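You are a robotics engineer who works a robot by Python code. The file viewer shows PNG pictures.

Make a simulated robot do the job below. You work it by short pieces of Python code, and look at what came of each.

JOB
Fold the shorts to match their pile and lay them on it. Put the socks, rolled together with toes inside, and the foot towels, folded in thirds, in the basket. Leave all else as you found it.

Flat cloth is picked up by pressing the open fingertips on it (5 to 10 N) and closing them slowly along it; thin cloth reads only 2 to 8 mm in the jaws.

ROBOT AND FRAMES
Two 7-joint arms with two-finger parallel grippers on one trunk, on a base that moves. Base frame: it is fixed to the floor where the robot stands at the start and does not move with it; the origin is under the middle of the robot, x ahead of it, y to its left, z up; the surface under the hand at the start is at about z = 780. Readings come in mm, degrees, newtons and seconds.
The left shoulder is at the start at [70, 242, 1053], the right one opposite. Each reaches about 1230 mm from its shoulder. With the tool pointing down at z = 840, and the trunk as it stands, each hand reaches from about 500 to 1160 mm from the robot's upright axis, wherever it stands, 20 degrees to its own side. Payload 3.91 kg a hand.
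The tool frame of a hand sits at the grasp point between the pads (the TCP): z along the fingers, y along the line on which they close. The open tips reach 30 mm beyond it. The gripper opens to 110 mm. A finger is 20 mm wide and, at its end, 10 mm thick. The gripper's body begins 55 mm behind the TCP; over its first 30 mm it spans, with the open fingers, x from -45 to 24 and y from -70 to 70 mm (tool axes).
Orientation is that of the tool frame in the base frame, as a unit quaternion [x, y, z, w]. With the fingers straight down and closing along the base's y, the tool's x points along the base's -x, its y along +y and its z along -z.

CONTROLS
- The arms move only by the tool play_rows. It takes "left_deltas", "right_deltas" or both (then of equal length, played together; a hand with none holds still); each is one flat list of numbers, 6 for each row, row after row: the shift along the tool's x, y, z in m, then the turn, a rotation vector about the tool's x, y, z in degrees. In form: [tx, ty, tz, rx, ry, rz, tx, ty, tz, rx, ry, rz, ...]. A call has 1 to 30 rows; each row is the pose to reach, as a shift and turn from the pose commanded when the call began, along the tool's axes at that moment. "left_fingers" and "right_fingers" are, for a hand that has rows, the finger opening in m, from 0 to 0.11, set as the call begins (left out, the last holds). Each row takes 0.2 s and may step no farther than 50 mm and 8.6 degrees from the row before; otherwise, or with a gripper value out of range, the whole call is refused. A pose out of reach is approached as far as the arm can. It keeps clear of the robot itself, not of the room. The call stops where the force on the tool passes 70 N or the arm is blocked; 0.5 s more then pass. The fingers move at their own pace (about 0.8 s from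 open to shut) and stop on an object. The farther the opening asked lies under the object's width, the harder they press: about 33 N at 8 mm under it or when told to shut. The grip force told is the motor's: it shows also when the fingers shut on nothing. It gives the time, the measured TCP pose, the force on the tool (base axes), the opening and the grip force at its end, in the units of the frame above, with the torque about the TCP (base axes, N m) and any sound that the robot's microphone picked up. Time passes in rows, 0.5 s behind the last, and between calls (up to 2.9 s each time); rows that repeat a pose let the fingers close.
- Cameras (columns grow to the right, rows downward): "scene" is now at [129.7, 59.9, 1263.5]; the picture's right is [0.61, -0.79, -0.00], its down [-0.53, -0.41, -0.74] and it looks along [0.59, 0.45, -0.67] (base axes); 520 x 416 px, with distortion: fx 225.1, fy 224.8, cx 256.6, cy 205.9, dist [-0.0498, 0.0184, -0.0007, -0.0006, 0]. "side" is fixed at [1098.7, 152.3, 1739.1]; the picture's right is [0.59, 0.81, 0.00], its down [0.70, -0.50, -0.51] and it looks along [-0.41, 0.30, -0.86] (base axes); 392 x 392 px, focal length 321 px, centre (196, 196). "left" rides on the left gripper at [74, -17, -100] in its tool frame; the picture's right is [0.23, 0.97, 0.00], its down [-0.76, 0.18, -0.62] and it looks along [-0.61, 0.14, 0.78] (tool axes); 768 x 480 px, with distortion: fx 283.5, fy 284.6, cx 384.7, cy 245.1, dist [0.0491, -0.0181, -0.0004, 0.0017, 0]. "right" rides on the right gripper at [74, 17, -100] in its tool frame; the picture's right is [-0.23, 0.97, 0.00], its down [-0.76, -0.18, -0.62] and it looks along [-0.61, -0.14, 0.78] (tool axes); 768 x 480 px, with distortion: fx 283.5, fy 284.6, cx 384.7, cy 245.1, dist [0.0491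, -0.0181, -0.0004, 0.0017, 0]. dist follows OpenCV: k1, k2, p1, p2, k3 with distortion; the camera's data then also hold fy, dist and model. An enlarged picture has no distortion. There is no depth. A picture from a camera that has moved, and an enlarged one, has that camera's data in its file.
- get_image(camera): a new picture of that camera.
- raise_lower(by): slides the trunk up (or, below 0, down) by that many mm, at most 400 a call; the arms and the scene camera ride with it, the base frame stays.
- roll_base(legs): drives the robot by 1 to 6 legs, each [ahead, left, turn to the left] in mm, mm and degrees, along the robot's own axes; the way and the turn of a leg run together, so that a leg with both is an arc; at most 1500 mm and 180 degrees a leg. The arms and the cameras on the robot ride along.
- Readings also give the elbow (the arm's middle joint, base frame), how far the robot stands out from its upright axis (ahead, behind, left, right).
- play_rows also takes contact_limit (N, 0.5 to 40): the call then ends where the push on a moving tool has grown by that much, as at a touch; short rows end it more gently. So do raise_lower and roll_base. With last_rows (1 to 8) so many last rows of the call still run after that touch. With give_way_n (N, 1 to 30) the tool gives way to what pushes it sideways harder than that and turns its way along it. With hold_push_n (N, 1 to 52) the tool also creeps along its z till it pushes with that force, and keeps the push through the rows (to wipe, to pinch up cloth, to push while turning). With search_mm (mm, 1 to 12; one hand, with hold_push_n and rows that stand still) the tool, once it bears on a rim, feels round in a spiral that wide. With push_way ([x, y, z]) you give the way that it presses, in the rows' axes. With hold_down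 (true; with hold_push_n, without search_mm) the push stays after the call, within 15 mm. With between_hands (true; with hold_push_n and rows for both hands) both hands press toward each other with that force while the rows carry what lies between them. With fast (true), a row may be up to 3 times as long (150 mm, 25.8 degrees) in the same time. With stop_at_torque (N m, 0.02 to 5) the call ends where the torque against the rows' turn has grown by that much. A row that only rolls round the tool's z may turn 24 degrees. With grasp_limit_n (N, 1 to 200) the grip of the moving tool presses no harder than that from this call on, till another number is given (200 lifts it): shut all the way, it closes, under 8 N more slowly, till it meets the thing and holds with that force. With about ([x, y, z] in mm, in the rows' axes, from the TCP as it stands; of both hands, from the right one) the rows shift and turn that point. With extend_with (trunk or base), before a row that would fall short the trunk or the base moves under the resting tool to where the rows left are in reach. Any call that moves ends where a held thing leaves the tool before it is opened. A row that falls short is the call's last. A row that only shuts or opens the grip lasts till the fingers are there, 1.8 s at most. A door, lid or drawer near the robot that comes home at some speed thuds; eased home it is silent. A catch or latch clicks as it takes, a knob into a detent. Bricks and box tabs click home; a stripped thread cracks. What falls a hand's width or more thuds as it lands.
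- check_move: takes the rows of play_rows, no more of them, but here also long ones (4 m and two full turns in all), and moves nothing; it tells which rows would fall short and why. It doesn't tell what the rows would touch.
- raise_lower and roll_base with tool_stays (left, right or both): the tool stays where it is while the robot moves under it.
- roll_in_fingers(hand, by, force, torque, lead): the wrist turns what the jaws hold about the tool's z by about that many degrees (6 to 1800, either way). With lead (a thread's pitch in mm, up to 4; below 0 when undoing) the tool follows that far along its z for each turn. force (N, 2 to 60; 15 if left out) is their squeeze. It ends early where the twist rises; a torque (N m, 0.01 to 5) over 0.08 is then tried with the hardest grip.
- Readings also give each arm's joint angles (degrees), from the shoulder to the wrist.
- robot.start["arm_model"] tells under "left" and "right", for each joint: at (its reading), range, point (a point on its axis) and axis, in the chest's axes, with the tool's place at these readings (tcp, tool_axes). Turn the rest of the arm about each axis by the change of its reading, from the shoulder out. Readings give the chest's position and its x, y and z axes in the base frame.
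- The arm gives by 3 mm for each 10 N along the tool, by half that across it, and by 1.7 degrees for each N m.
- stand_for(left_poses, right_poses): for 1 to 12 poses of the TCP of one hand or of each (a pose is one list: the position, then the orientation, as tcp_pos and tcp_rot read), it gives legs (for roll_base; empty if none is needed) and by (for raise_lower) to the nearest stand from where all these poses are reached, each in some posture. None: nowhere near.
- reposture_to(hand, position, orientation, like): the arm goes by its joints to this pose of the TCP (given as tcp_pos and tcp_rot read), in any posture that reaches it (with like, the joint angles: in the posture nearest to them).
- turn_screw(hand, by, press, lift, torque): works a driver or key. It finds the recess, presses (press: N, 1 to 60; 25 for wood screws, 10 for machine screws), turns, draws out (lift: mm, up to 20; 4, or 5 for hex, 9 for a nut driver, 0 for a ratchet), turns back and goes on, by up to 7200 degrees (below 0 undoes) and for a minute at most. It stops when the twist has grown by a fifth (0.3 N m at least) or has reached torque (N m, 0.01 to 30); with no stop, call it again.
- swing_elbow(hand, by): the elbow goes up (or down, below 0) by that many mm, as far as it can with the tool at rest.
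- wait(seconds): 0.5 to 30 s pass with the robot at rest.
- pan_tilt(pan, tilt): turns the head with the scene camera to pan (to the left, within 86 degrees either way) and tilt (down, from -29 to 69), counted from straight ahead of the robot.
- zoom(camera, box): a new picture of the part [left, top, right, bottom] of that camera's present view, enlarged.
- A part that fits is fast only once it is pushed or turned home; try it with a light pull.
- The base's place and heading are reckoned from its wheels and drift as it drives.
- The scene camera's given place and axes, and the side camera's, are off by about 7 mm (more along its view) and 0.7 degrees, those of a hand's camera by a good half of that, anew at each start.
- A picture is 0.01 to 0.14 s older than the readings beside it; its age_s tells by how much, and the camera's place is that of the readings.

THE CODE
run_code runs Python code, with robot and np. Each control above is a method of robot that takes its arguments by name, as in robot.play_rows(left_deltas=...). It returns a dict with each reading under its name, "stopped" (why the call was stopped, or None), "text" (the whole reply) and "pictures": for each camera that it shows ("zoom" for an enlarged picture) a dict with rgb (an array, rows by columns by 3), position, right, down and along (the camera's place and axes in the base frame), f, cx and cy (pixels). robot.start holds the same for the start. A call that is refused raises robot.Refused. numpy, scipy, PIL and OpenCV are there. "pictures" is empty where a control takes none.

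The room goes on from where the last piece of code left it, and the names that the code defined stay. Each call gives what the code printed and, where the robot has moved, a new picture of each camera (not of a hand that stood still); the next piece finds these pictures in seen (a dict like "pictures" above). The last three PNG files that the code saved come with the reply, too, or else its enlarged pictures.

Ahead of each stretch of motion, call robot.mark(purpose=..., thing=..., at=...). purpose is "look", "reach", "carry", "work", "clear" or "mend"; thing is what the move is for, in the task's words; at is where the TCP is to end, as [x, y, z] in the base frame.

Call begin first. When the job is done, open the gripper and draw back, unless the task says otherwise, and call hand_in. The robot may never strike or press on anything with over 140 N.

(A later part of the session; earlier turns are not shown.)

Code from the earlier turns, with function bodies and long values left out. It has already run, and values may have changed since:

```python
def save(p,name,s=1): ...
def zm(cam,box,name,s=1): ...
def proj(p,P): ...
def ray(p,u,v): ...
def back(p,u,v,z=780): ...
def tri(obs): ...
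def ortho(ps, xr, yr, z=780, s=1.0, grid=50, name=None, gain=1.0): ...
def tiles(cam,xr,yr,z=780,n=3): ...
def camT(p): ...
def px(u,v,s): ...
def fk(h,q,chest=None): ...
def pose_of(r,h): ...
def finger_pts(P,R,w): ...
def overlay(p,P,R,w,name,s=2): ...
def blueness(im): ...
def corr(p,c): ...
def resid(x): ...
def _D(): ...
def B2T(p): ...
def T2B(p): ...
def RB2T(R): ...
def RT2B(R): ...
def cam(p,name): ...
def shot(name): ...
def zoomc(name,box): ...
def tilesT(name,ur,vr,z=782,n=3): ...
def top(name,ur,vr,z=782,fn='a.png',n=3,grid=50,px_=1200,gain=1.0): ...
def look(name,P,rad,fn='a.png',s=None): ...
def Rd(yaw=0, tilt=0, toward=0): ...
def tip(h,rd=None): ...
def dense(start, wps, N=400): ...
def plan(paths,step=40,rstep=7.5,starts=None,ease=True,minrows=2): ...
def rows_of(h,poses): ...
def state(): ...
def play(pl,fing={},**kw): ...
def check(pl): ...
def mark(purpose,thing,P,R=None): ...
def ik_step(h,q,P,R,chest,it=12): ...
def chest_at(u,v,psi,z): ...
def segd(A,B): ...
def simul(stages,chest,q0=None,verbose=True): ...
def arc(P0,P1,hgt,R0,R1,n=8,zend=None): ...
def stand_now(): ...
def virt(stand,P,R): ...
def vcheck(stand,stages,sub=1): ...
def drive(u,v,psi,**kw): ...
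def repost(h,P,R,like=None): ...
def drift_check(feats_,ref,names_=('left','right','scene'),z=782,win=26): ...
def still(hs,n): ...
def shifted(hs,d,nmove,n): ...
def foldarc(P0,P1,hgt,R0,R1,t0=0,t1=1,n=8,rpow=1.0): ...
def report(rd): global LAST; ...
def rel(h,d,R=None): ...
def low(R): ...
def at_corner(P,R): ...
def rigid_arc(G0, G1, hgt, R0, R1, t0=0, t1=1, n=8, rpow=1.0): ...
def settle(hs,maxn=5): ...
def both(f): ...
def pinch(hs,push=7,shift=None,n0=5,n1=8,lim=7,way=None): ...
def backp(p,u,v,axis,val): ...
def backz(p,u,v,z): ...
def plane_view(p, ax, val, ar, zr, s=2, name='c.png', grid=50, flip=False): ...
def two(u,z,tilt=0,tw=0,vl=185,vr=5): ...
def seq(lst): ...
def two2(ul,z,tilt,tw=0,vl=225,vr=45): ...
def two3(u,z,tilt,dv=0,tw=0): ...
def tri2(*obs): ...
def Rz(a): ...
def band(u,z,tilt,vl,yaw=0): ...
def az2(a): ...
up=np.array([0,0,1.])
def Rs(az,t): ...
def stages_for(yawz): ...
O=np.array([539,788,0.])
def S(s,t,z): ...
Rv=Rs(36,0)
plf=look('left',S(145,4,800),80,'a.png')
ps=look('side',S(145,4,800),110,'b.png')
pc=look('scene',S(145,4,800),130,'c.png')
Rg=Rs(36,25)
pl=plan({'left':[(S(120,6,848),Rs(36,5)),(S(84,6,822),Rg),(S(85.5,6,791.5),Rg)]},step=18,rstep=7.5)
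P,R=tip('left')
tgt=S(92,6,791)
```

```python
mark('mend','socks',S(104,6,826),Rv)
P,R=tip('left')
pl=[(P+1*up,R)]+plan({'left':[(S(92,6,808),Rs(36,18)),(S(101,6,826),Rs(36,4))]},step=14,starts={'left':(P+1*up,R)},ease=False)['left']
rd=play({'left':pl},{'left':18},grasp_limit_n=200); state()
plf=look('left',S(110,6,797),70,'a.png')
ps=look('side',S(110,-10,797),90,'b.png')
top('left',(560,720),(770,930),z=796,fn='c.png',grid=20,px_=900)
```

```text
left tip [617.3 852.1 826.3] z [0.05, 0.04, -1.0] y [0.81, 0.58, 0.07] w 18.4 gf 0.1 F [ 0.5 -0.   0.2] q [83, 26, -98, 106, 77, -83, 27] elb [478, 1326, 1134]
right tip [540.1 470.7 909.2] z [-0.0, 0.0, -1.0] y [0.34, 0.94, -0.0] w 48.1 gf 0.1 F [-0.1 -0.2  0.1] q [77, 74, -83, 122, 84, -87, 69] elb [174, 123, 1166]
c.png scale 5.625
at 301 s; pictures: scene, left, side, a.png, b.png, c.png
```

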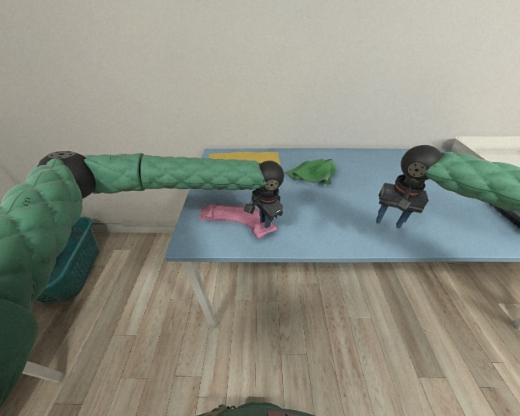

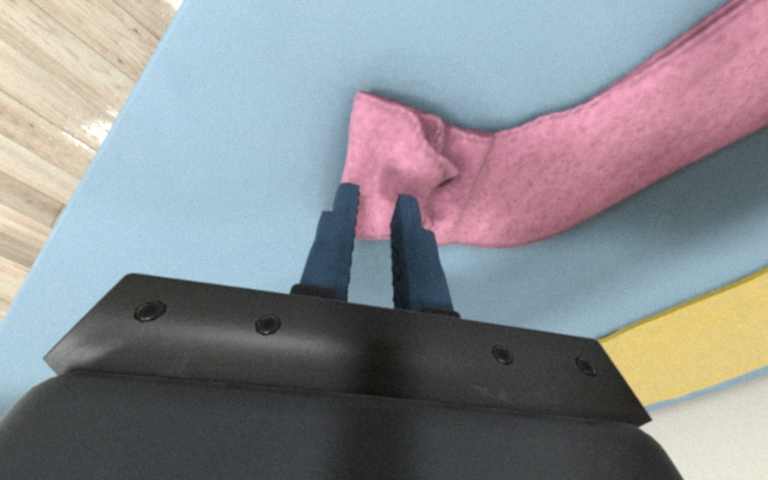

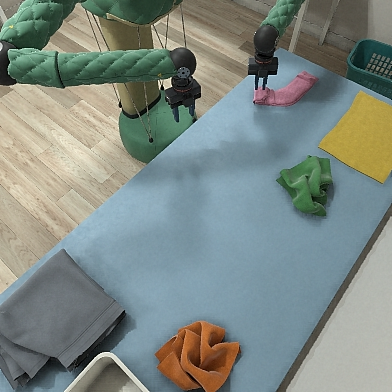

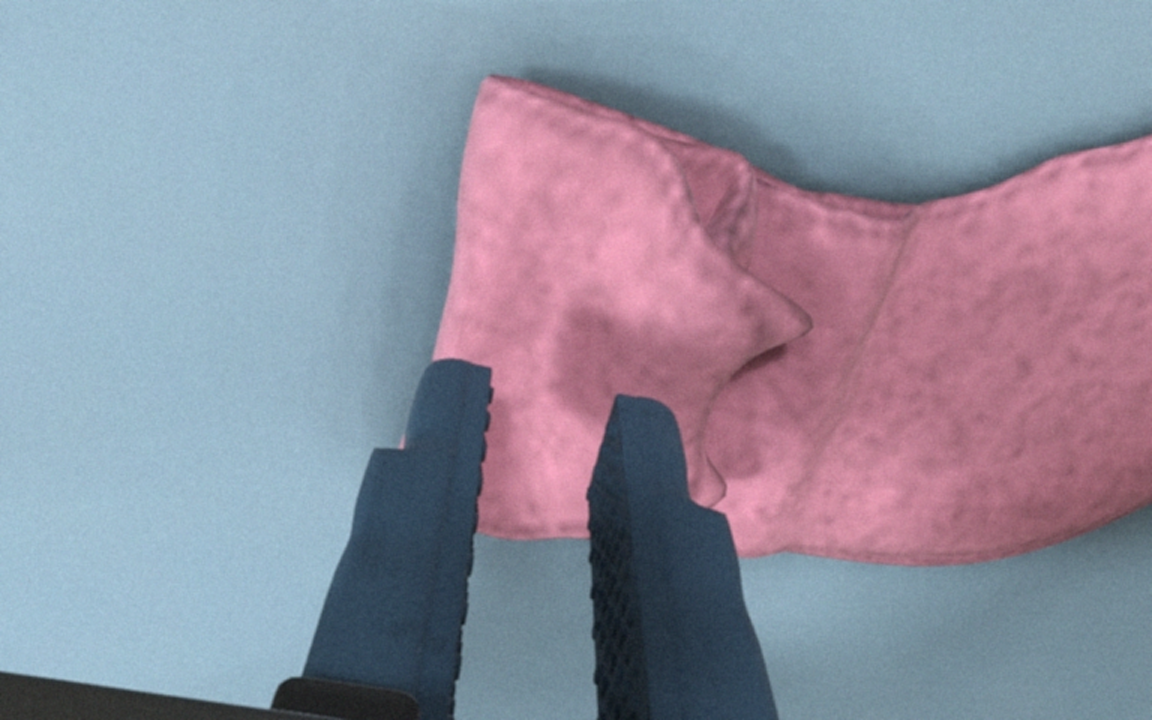

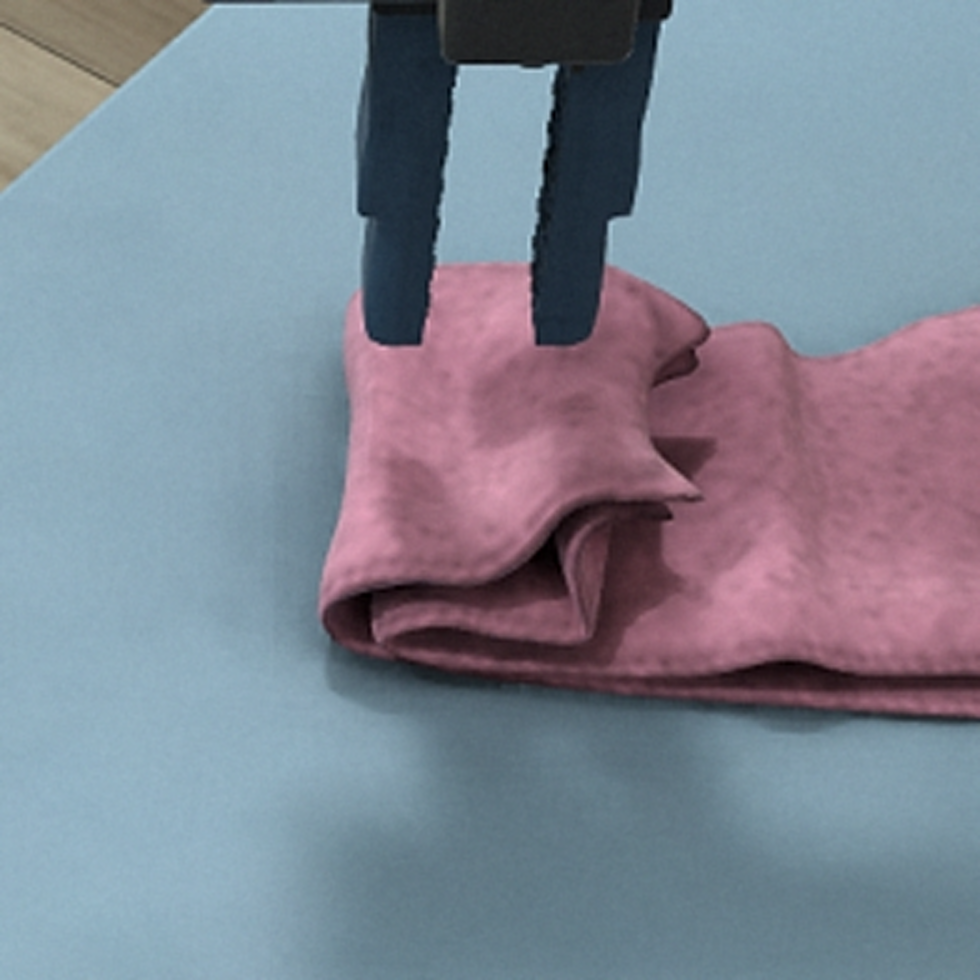

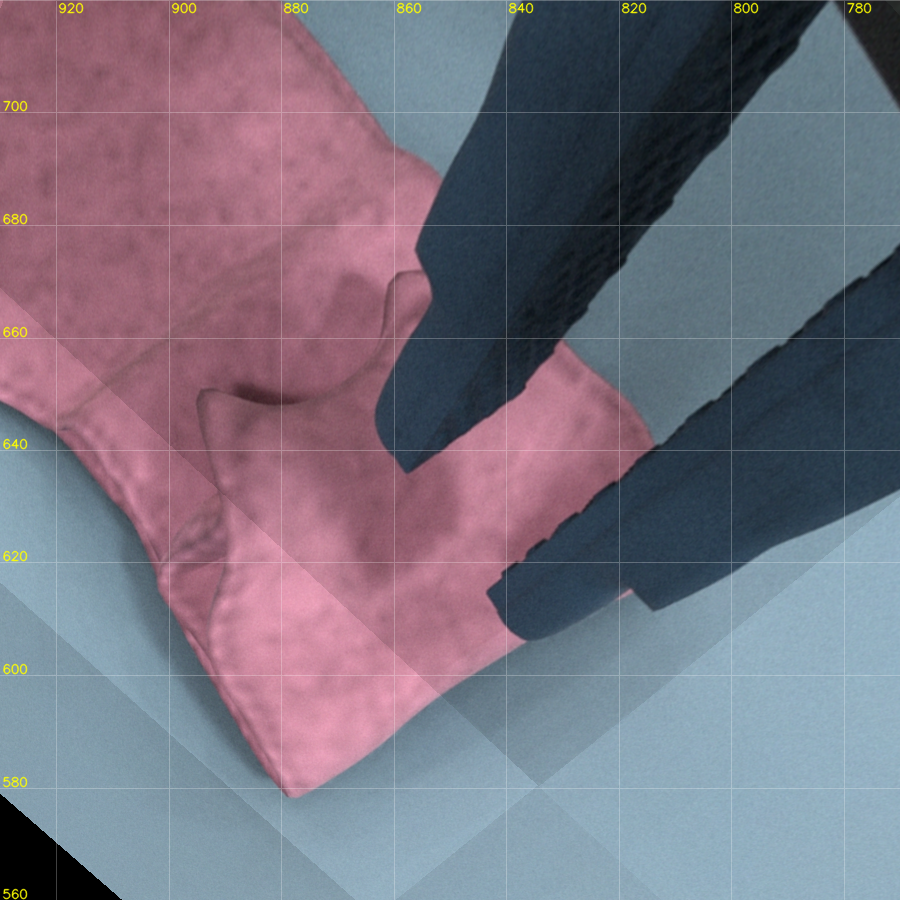

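```python
Rg=Rs(36,5)
mark('reach','socks',S(105,6,789.5),Rg)
pl=plan({'left':[(S(104.5,6,815),Rg),(S(105,6,789.5),Rg)]},step=12)
rd=play(pl,{'left':49}); state()
look('left',S(110,6,797),70,'a.png')
P,R=tip('left'); tgt=S(95,6,788.5)
mark('work','socks',tgt,Rg)
rd=play({'left':[(P+(tgt-P)*min(1,(i+1)/9),Rg) for i in range(13)]},{'left':0},grasp_limit_n=7); state()
look('left',S(100,6,800),70,'b.png')
look('side',S(100,-10,797),90,'c.png')
```

```text
left tip [620.  855.  789.3] z [0.07, 0.05, -1.0] y [0.8, 0.59, 0.09] w 48.4 gf 0.2 F [0.8 0.  1. ] q [81, 25, -100, 105, 73, -81, 27] elb [477, 1321, 1119]
right tip [540.1 470.6 909.2] z [-0.0, 0.0, -1.0] y [0.34, 0.94, -0.0] w 48.1 gf 0.1 F [-0.  -0.1 -0.2] q [77, 74, -83, 122, 84, -87, 69] elb [174, 123, 1167]
left tip [612.7 848.  789.1] z [0.07, 0.05, -1.0] y [0.81, 0.59, 0.09] w 15.1 gf 2.8 F [0.9 0.7 2.7] q [81, 25, -100, 105, 73, -81, 28] elb [478, 1317, 1117]
right tip [540.1 470.6 909.2] z [-0.0, 0.0, -1.0] y [0.34, 0.94, -0.0] w 48.1 gf 0.0 F [-0.1 -0.1  0. ] q [77, 74, -83, 122, 84, -87, 69] elb [174, 123, 1167]
at 305 s; pictures: scene, left, side, a.png, b.png, c.png
```

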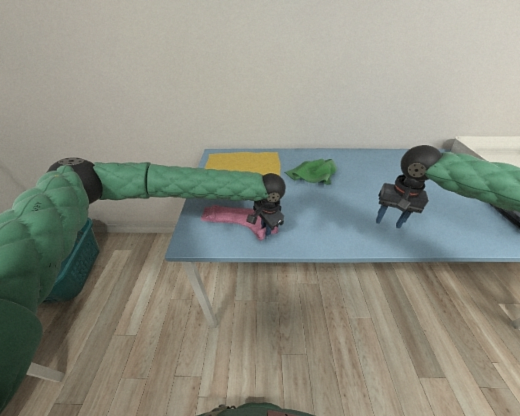

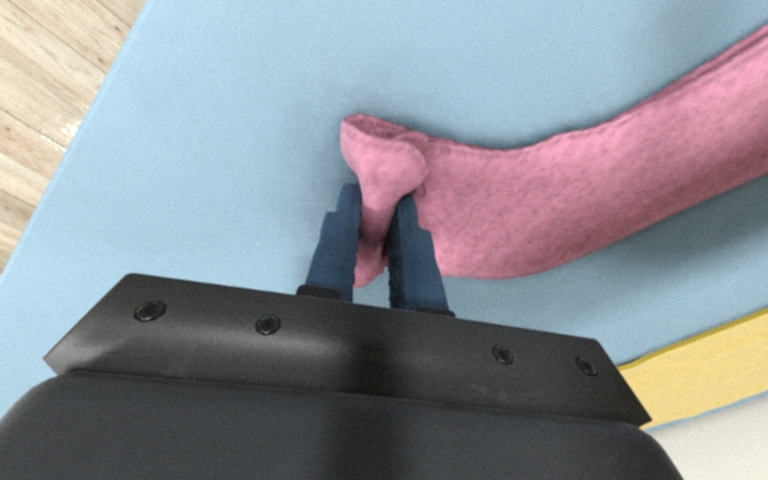

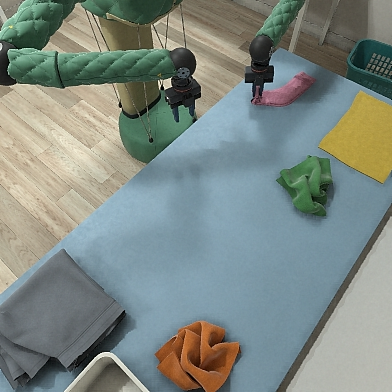

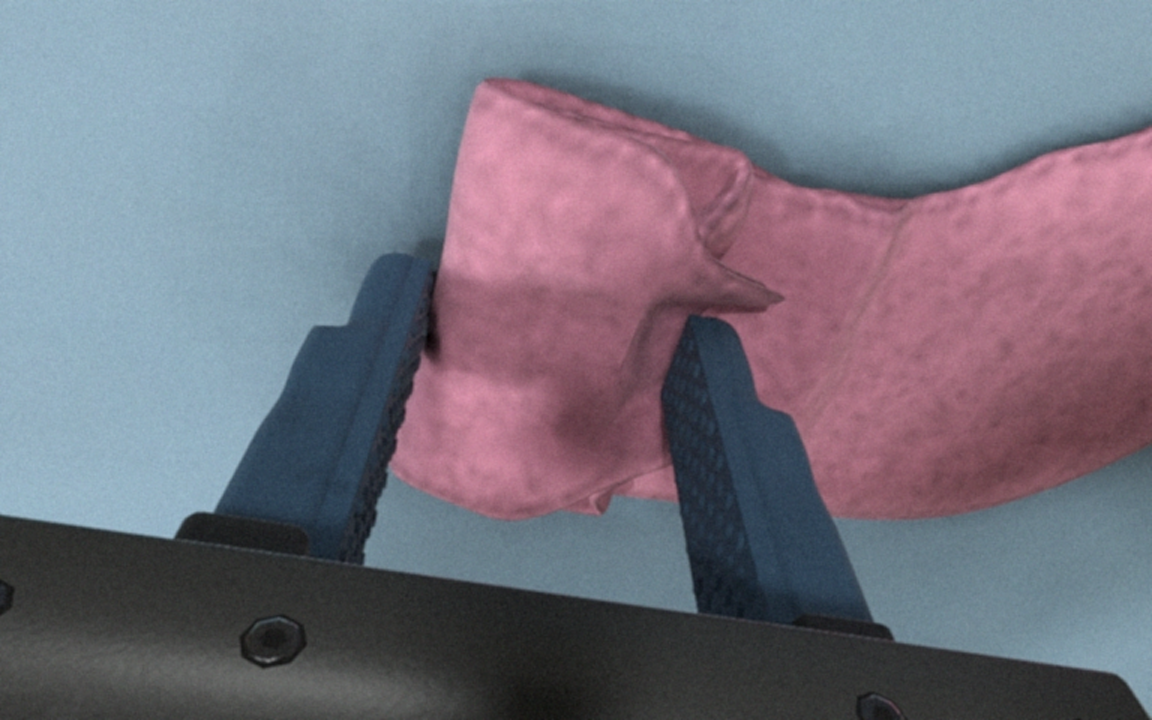

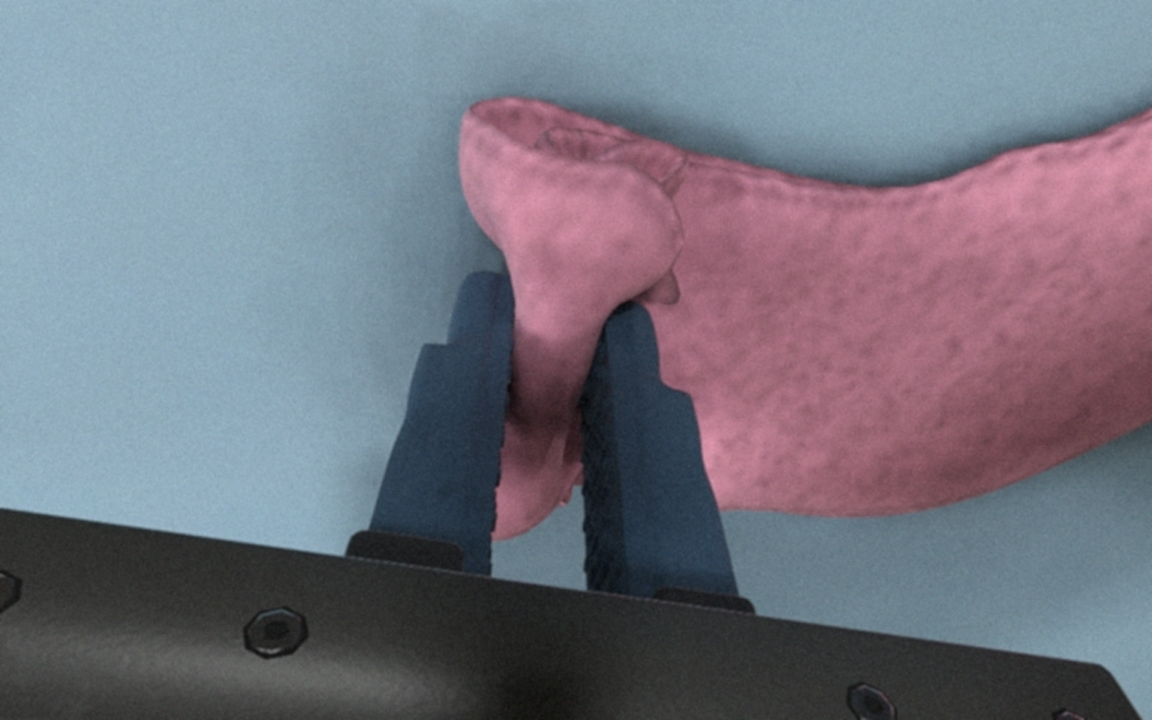

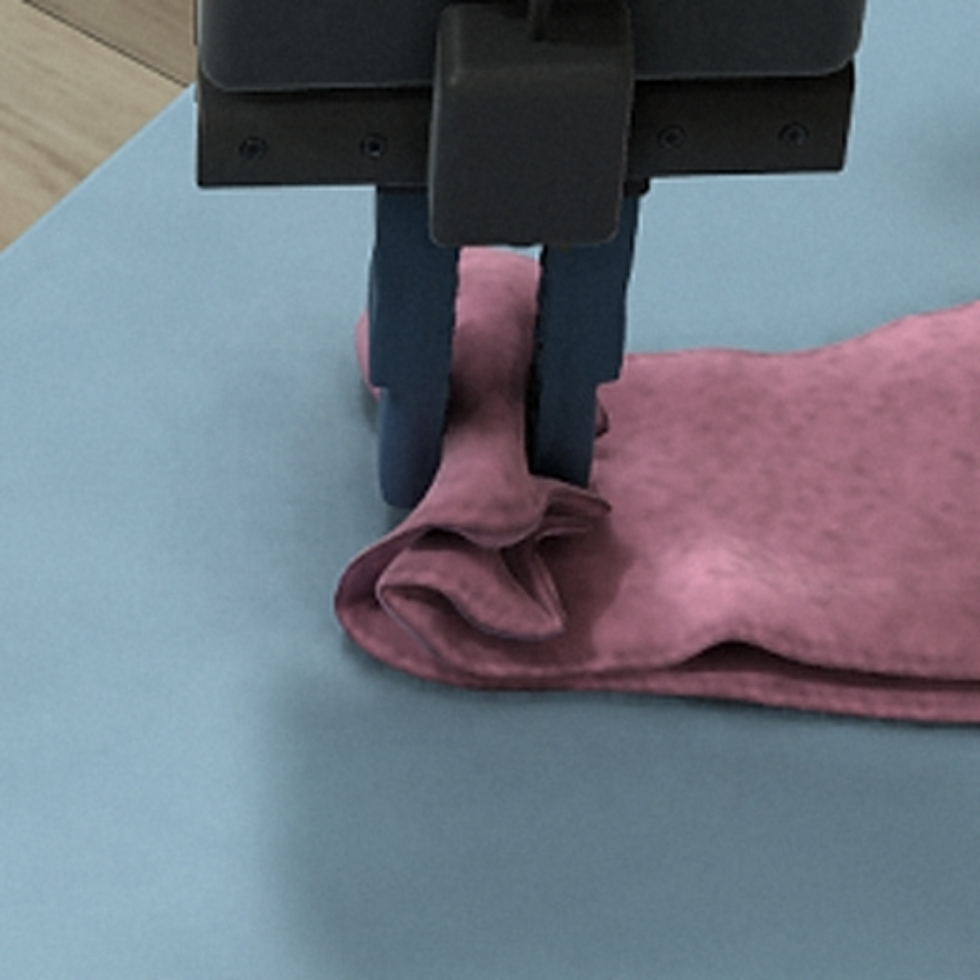

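```python
T=6
path=[(S(98,T,801),Rs(36,-14)),(S(108,T,807),Rs(36,-36)),(S(121,T,803),Rs(36,-55))]
pl=plan({'left':path},step=10,rstep=7.5)
mark('work','socks',*path[-1])
rd=play(pl); state()
look('side',S(130,-10,800),90,'a.png')
rd=play({'left':[(S(122,T,803.5),Rs(36,-50)),(S(124,T,803),Rs(36,-43)),(S(125,T,802),Rs(36,-37))]},{'left':24},grasp_limit_n=200)
look('side',S(130,-10,800),90,'b.png')
pl=plan({'left':[(S(132,T,799),Rs(36,-18)),(S(133,T,795.5),Rs(36,0))]},step=10,rstep=7.5,ease=False)
rd=play(pl,{'left':41}); state()
look('side',S(130,-10,800),90,'c.png')
```

```text
left tip [633.2 864.4 802.2] z [-0.66, -0.48, -0.57] y [0.46, 0.33, -0.82] w 9.9 gf 7.6 F [-2.9  2.6 -0.2] q [66, 27, -81, 80, 124, -88, -7] elb [434, 1338, 1005]
right tip [540.  470.6 909.3] z [-0.0, 0.0, -1.0] y [0.34, 0.94, -0.0] w 48.1 gf 0.1 F [-0.1 -0.5  0. ] q [77, 74, -83, 122, 83, -87, 69] elb [173, 123, 1168]
left tip [642.5 870.7 795.6] z [0.0, -0.0, -1.0] y [0.81, 0.59, 0.0] w 40.9 gf 0.0 F [-0.2 -0.   0.1] q [81, 27, -98, 101, 79, -79, 21] elb [469, 1338, 1118]
right tip [540.1 470.5 909.1] z [-0.0, 0.0, -1.0] y [0.34, 0.94, 0.0] w 48.1 gf 0.1 F [-0.2 -0.4 -0.2] q [77, 74, -83, 122, 84, -87, 69] elb [174, 123, 1166]
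at 311 s; pictures: scene, left, side, a.png, b.png, c.png
```

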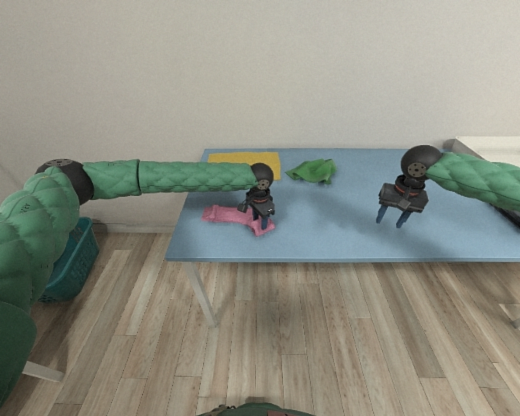

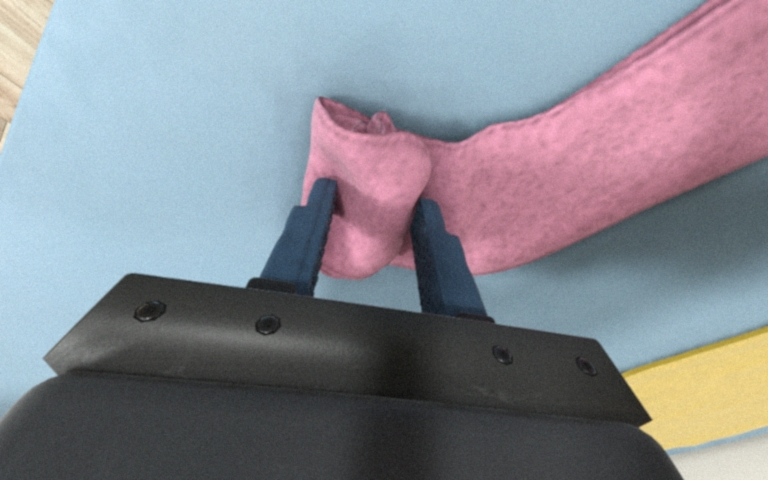

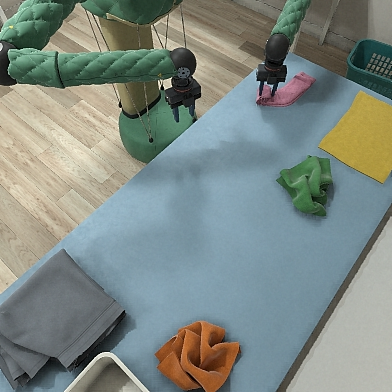

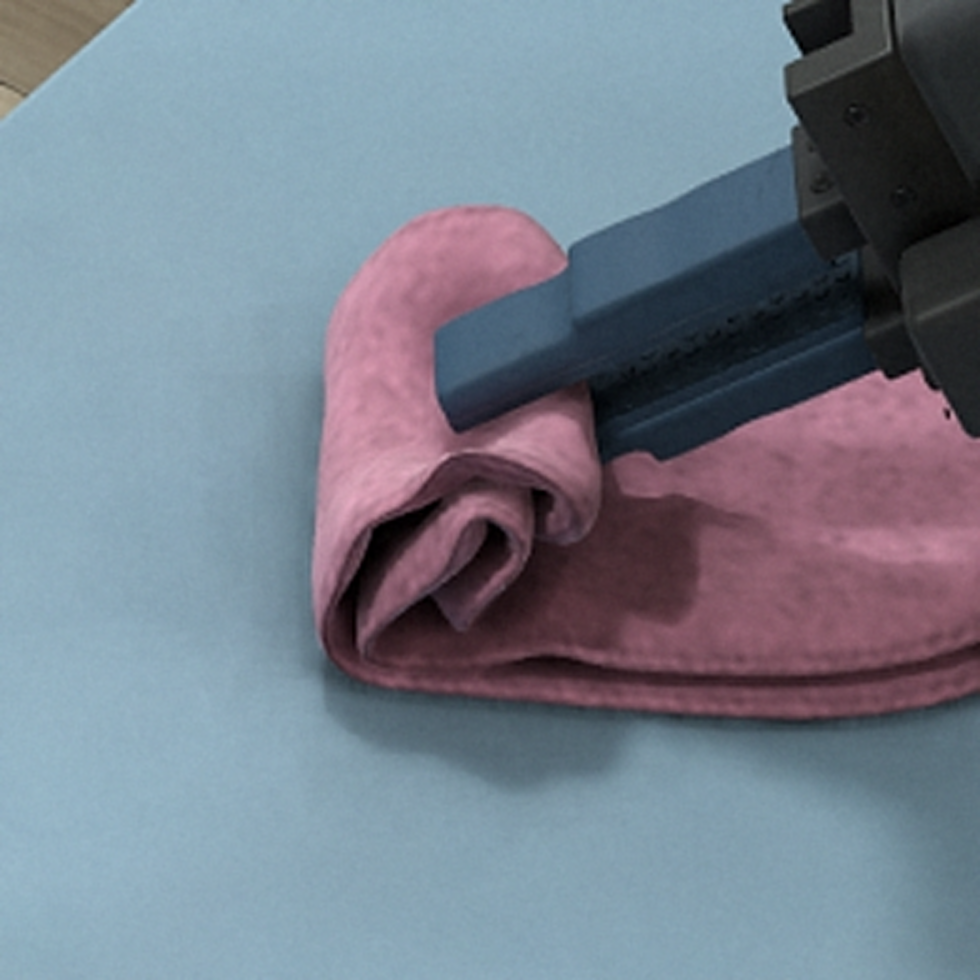

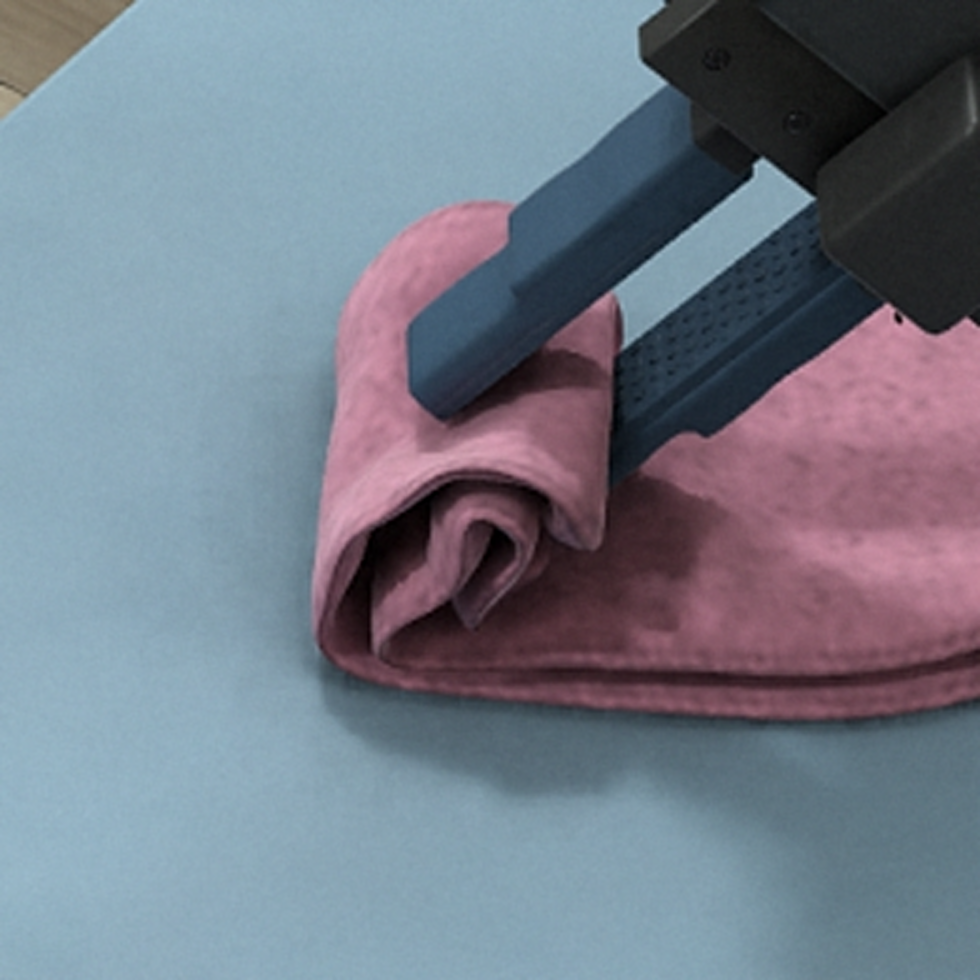

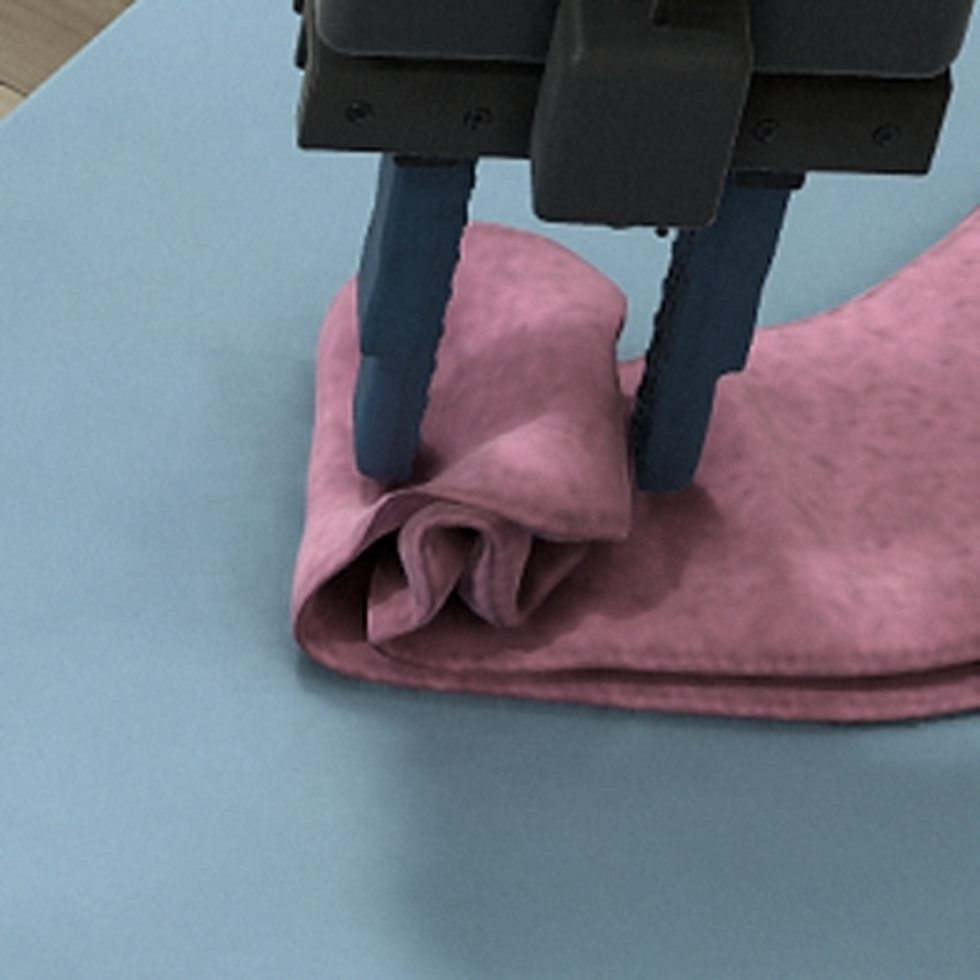

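```python
def Upose(s,z,th,w,t=6,az=36):
    return (S(s+w/2*np.cos(np.radians(th)),t,z+w/2*np.sin(np.radians(th))),Rs(az,th))
path=[Upose(124,803,9,41),Upose(144,807,17,41),Upose(163,802,20,41)]
pl=plan({'left':path},step=8,rstep=6)
mark('work','socks',*path[-1])
rd=play(pl); state()
ps=look('side',S(145,-10,800),90,'a.png')
plf=look('left',S(145,10,800),70,'b.png')
pc=look('scene',S(145,10,800),120,'c.png')
```

```text
left tip [683.8 899.6 808.6] z [0.28, 0.2, -0.94] y [0.76, 0.55, 0.34] w 40.9 gf 0.3 F [ 0.9 -0.2  0.5] q [86, 25, -104, 103, 64, -84, 28] elb [482, 1321, 1157]
right tip [540.1 470.6 909.2] z [-0.0, 0.0, -1.0] y [0.34, 0.94, -0.0] w 48.1 gf 0.1 F [-0.1 -0.5 -0.1] q [77, 74, -83, 122, 83, -87, 69] elb [174, 123, 1167]
at 312 s; pictures: scene, left, side, a.png, b.png, c.png
```

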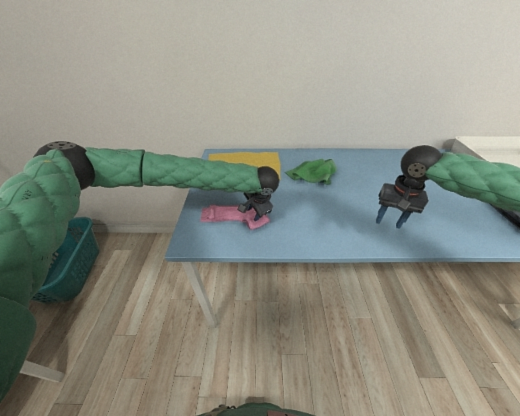

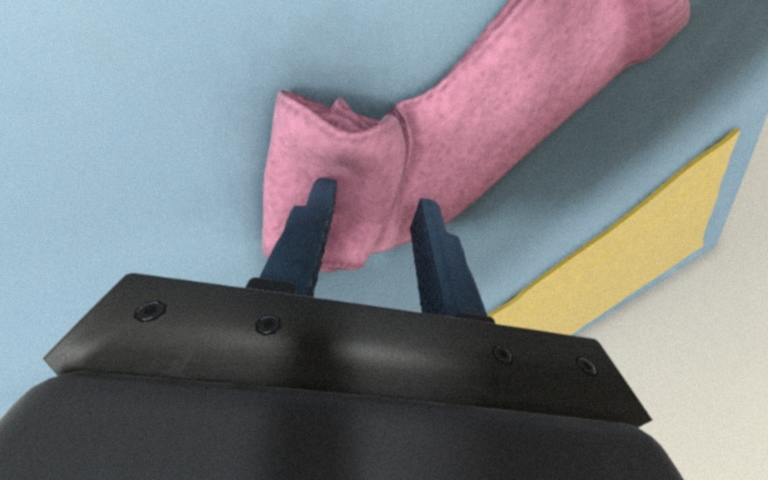

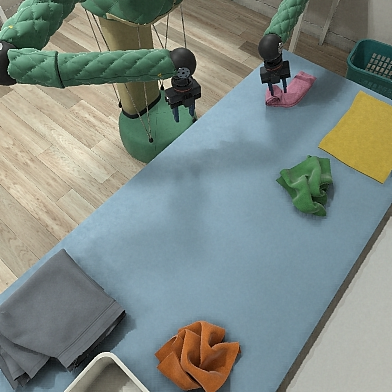

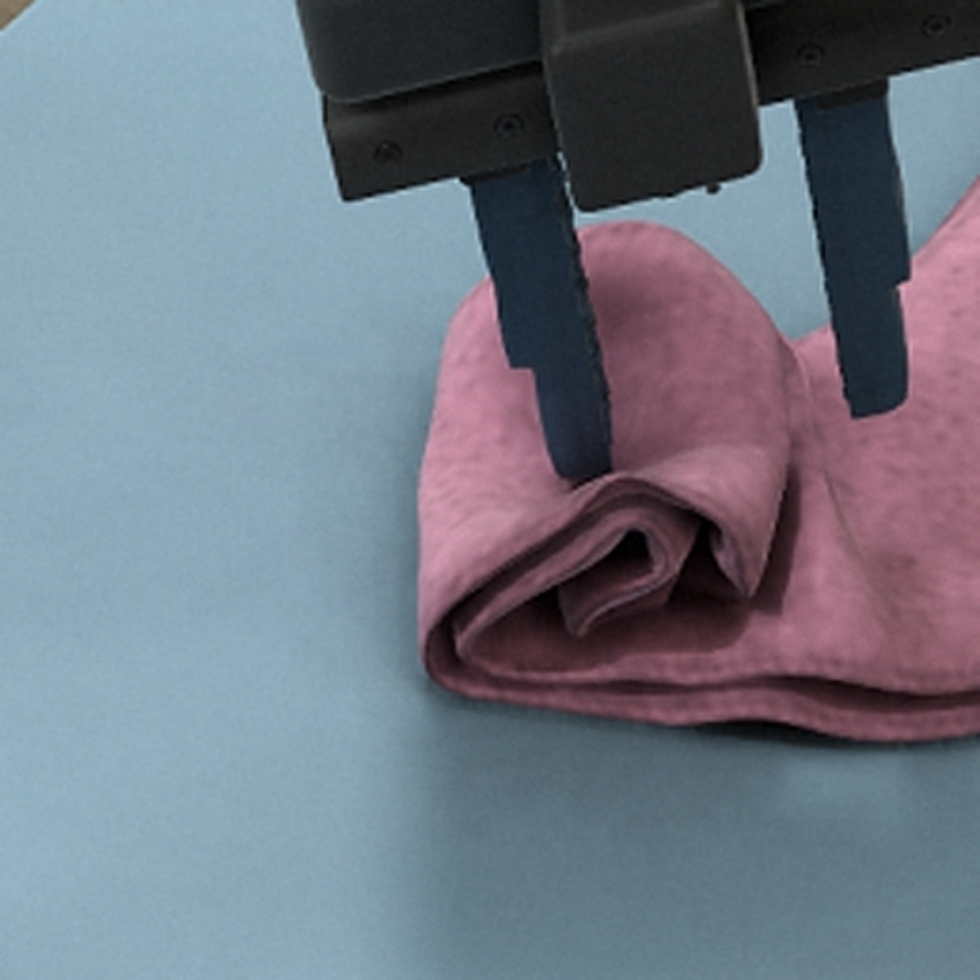

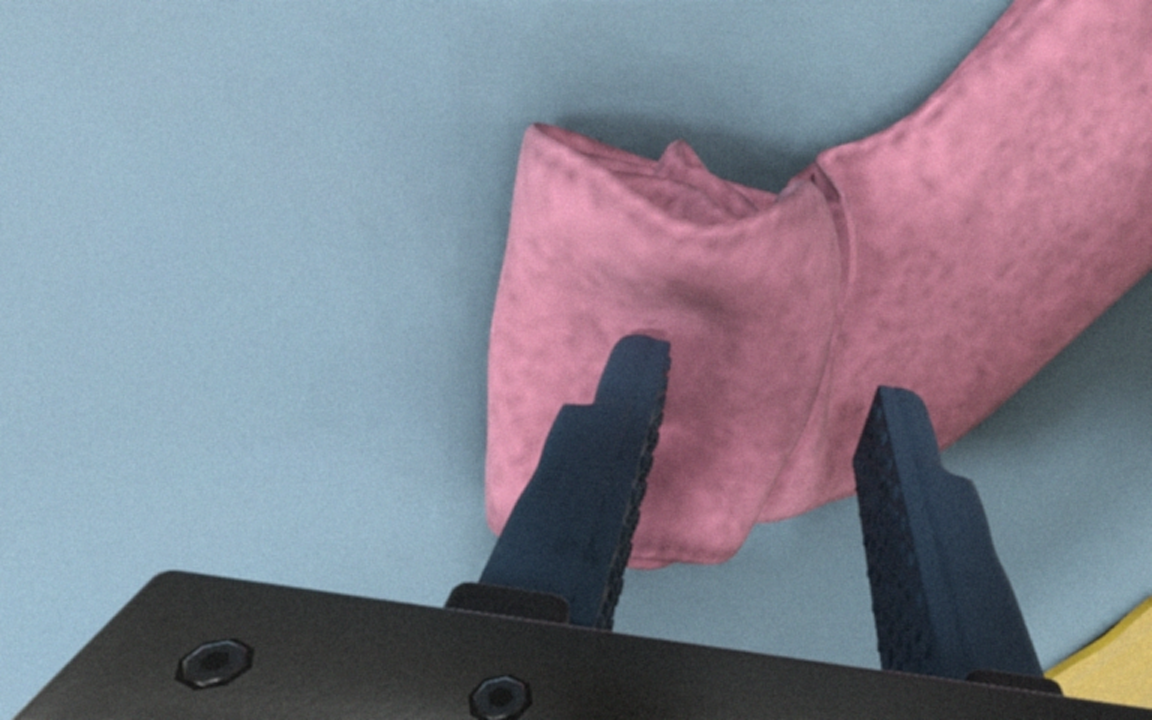

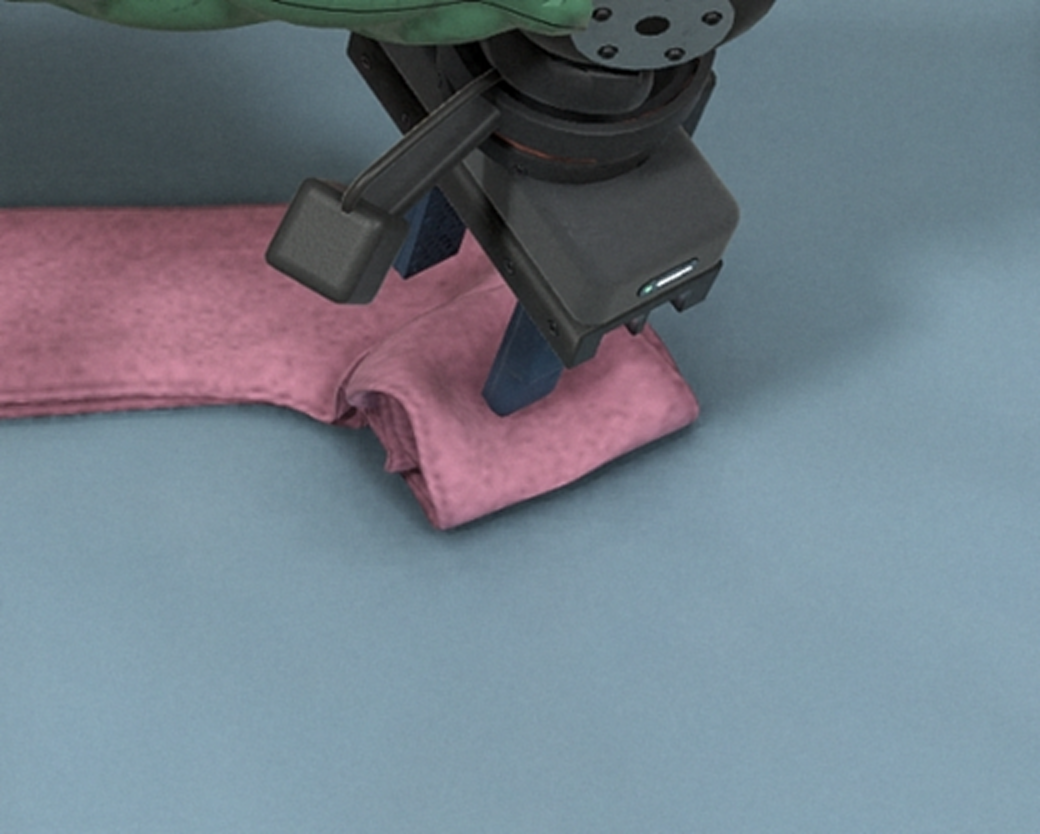

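```python
def st(X): return 's %.1f t %.1f z %.1f'%((X-O)@az2(36),(X-O)@az2(126),X[2])
for nm,obs in dict(backL=((plf,535,126),(pc,443,528)),BshL=((plf,678,140),(pc,388,468)),AshL=((plf,812,180),(pc,345,392)),backR=((ps,424,660),(pc,698,408)),backR2=((ps,424,660),(plf,487,520)),AshR=((ps,750,597),(plf,738,558)),wrL=((plf,820,158),(pc,333,422)),topL=((plf,700,235),(pc,405,405))).items():
    X,r=tri2(*obs); print(nm,st(X),r)
top('side',(560,800),(780,1160),z=788,fn='a.png',grid=20)
look('side',S(155,-30,800),55,'b.png')
```

```text
backL s 139.6 t 43.8 z 780.0 [0.9 0.9]
BshL s 163.7 t 46.7 z 786.0 [0.9 0.9]
AshL s 185.1 t 47.0 z 800.1 [0.9 0.9]
backR s 129.6 t -40.4 z 788.6 [1.3 1.3]
backR2 s 130.0 t -39.8 z 789.0 [0.7 0.7]
AshR s 185.6 t -40.1 z 807.9 [0.3 0.3]
wrL s 196.6 t 45.5 z 776.6 [1.1 1.1]
topL s 164.0 t 38.4 z 807.5 [0.2 0.2]
a.png scale 3.158
at 312 s; pictures: a.png, b.png
```

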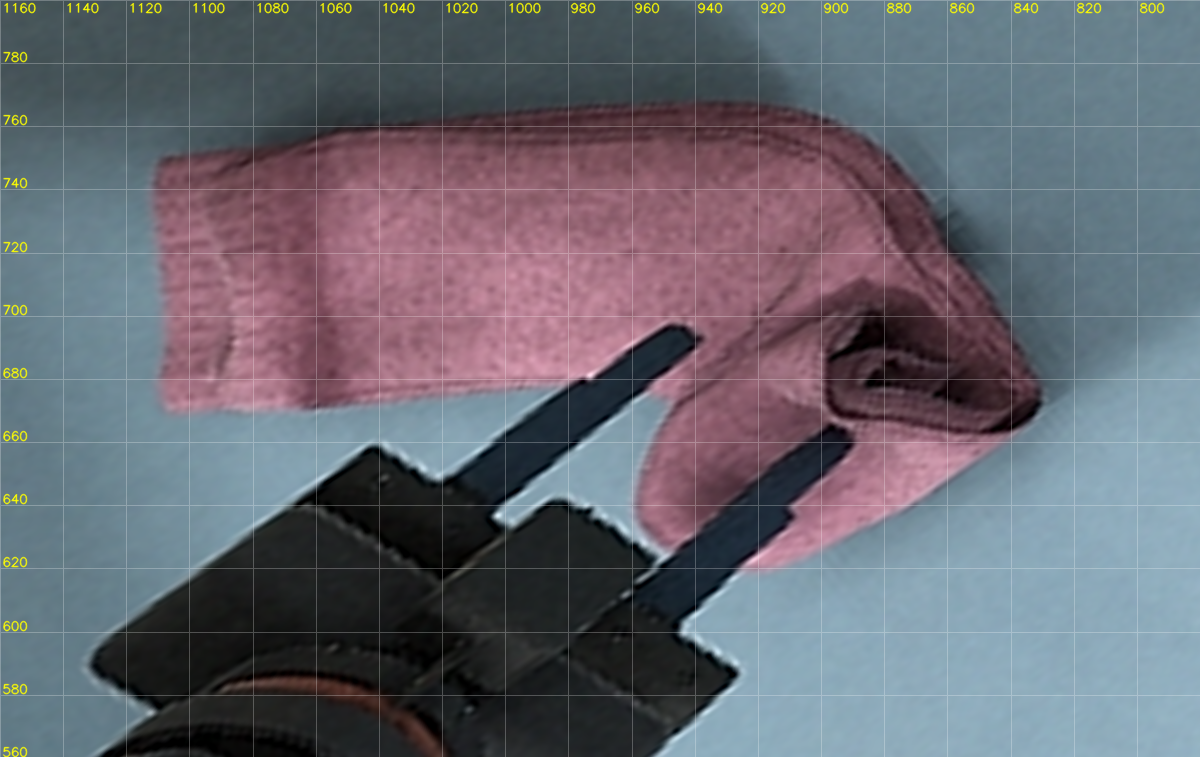

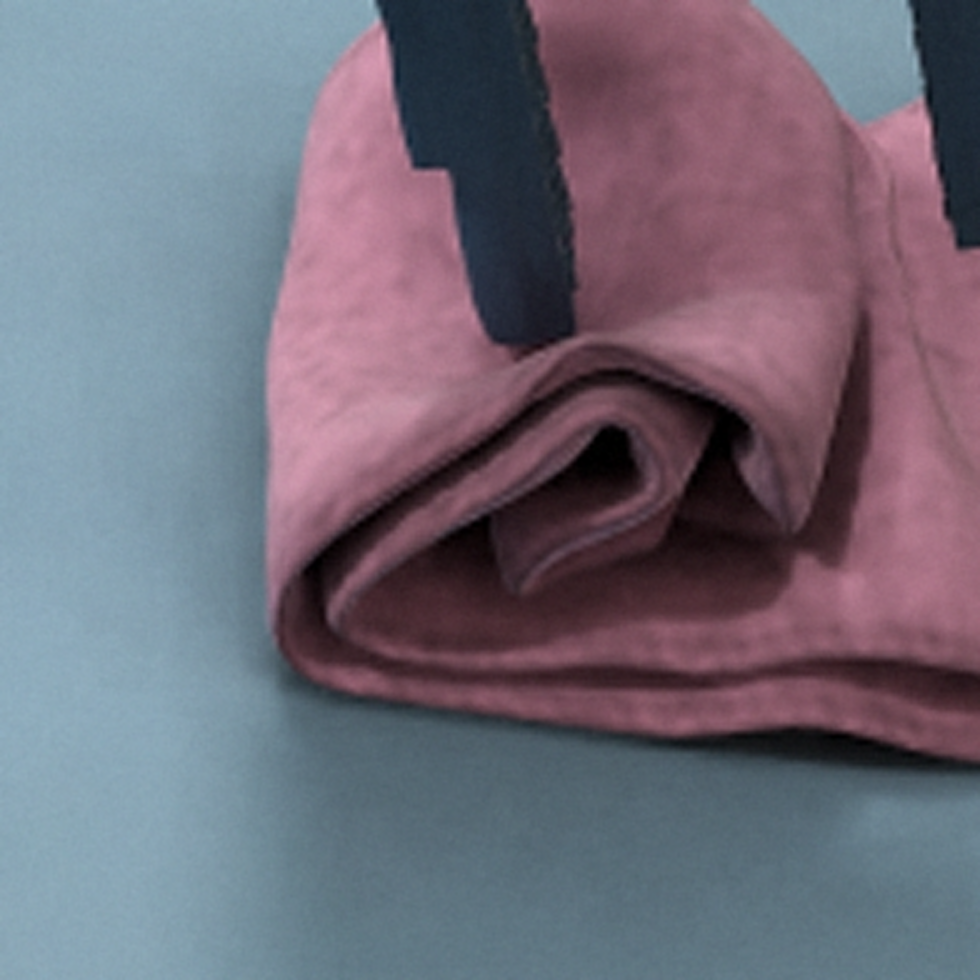

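```python
path=[Upose(161,809,21,41),Upose(155,814,22,41)]
mark('reach','socks',*path[-1])
rd=play(plan({'left':path},step=5)); state()
ps=look('side',S(155,-30,800),55,'a.png')
plf=look('left',S(155,10,800),70,'b.png')
```

```text
left tip [675.7 896.1 821.2] z [0.3, 0.22, -0.93] y [0.75, 0.55, 0.37] w 40.9 gf 0.0 F [ 1.5 -0.2  0.5] q [86, 25, -105, 105, 62, -86, 30] elb [483, 1320, 1163]
right tip [540.1 470.6 909.1] z [-0.0, 0.0, -1.0] y [0.34, 0.94, -0.0] w 48.1 gf 0.0 F [-0.1 -0.5  0. ] q [77, 74, -83, 122, 83, -87, 69] elb [174, 123, 1167]
at 314 s; pictures: scene, left, side, a.png, b.png
```

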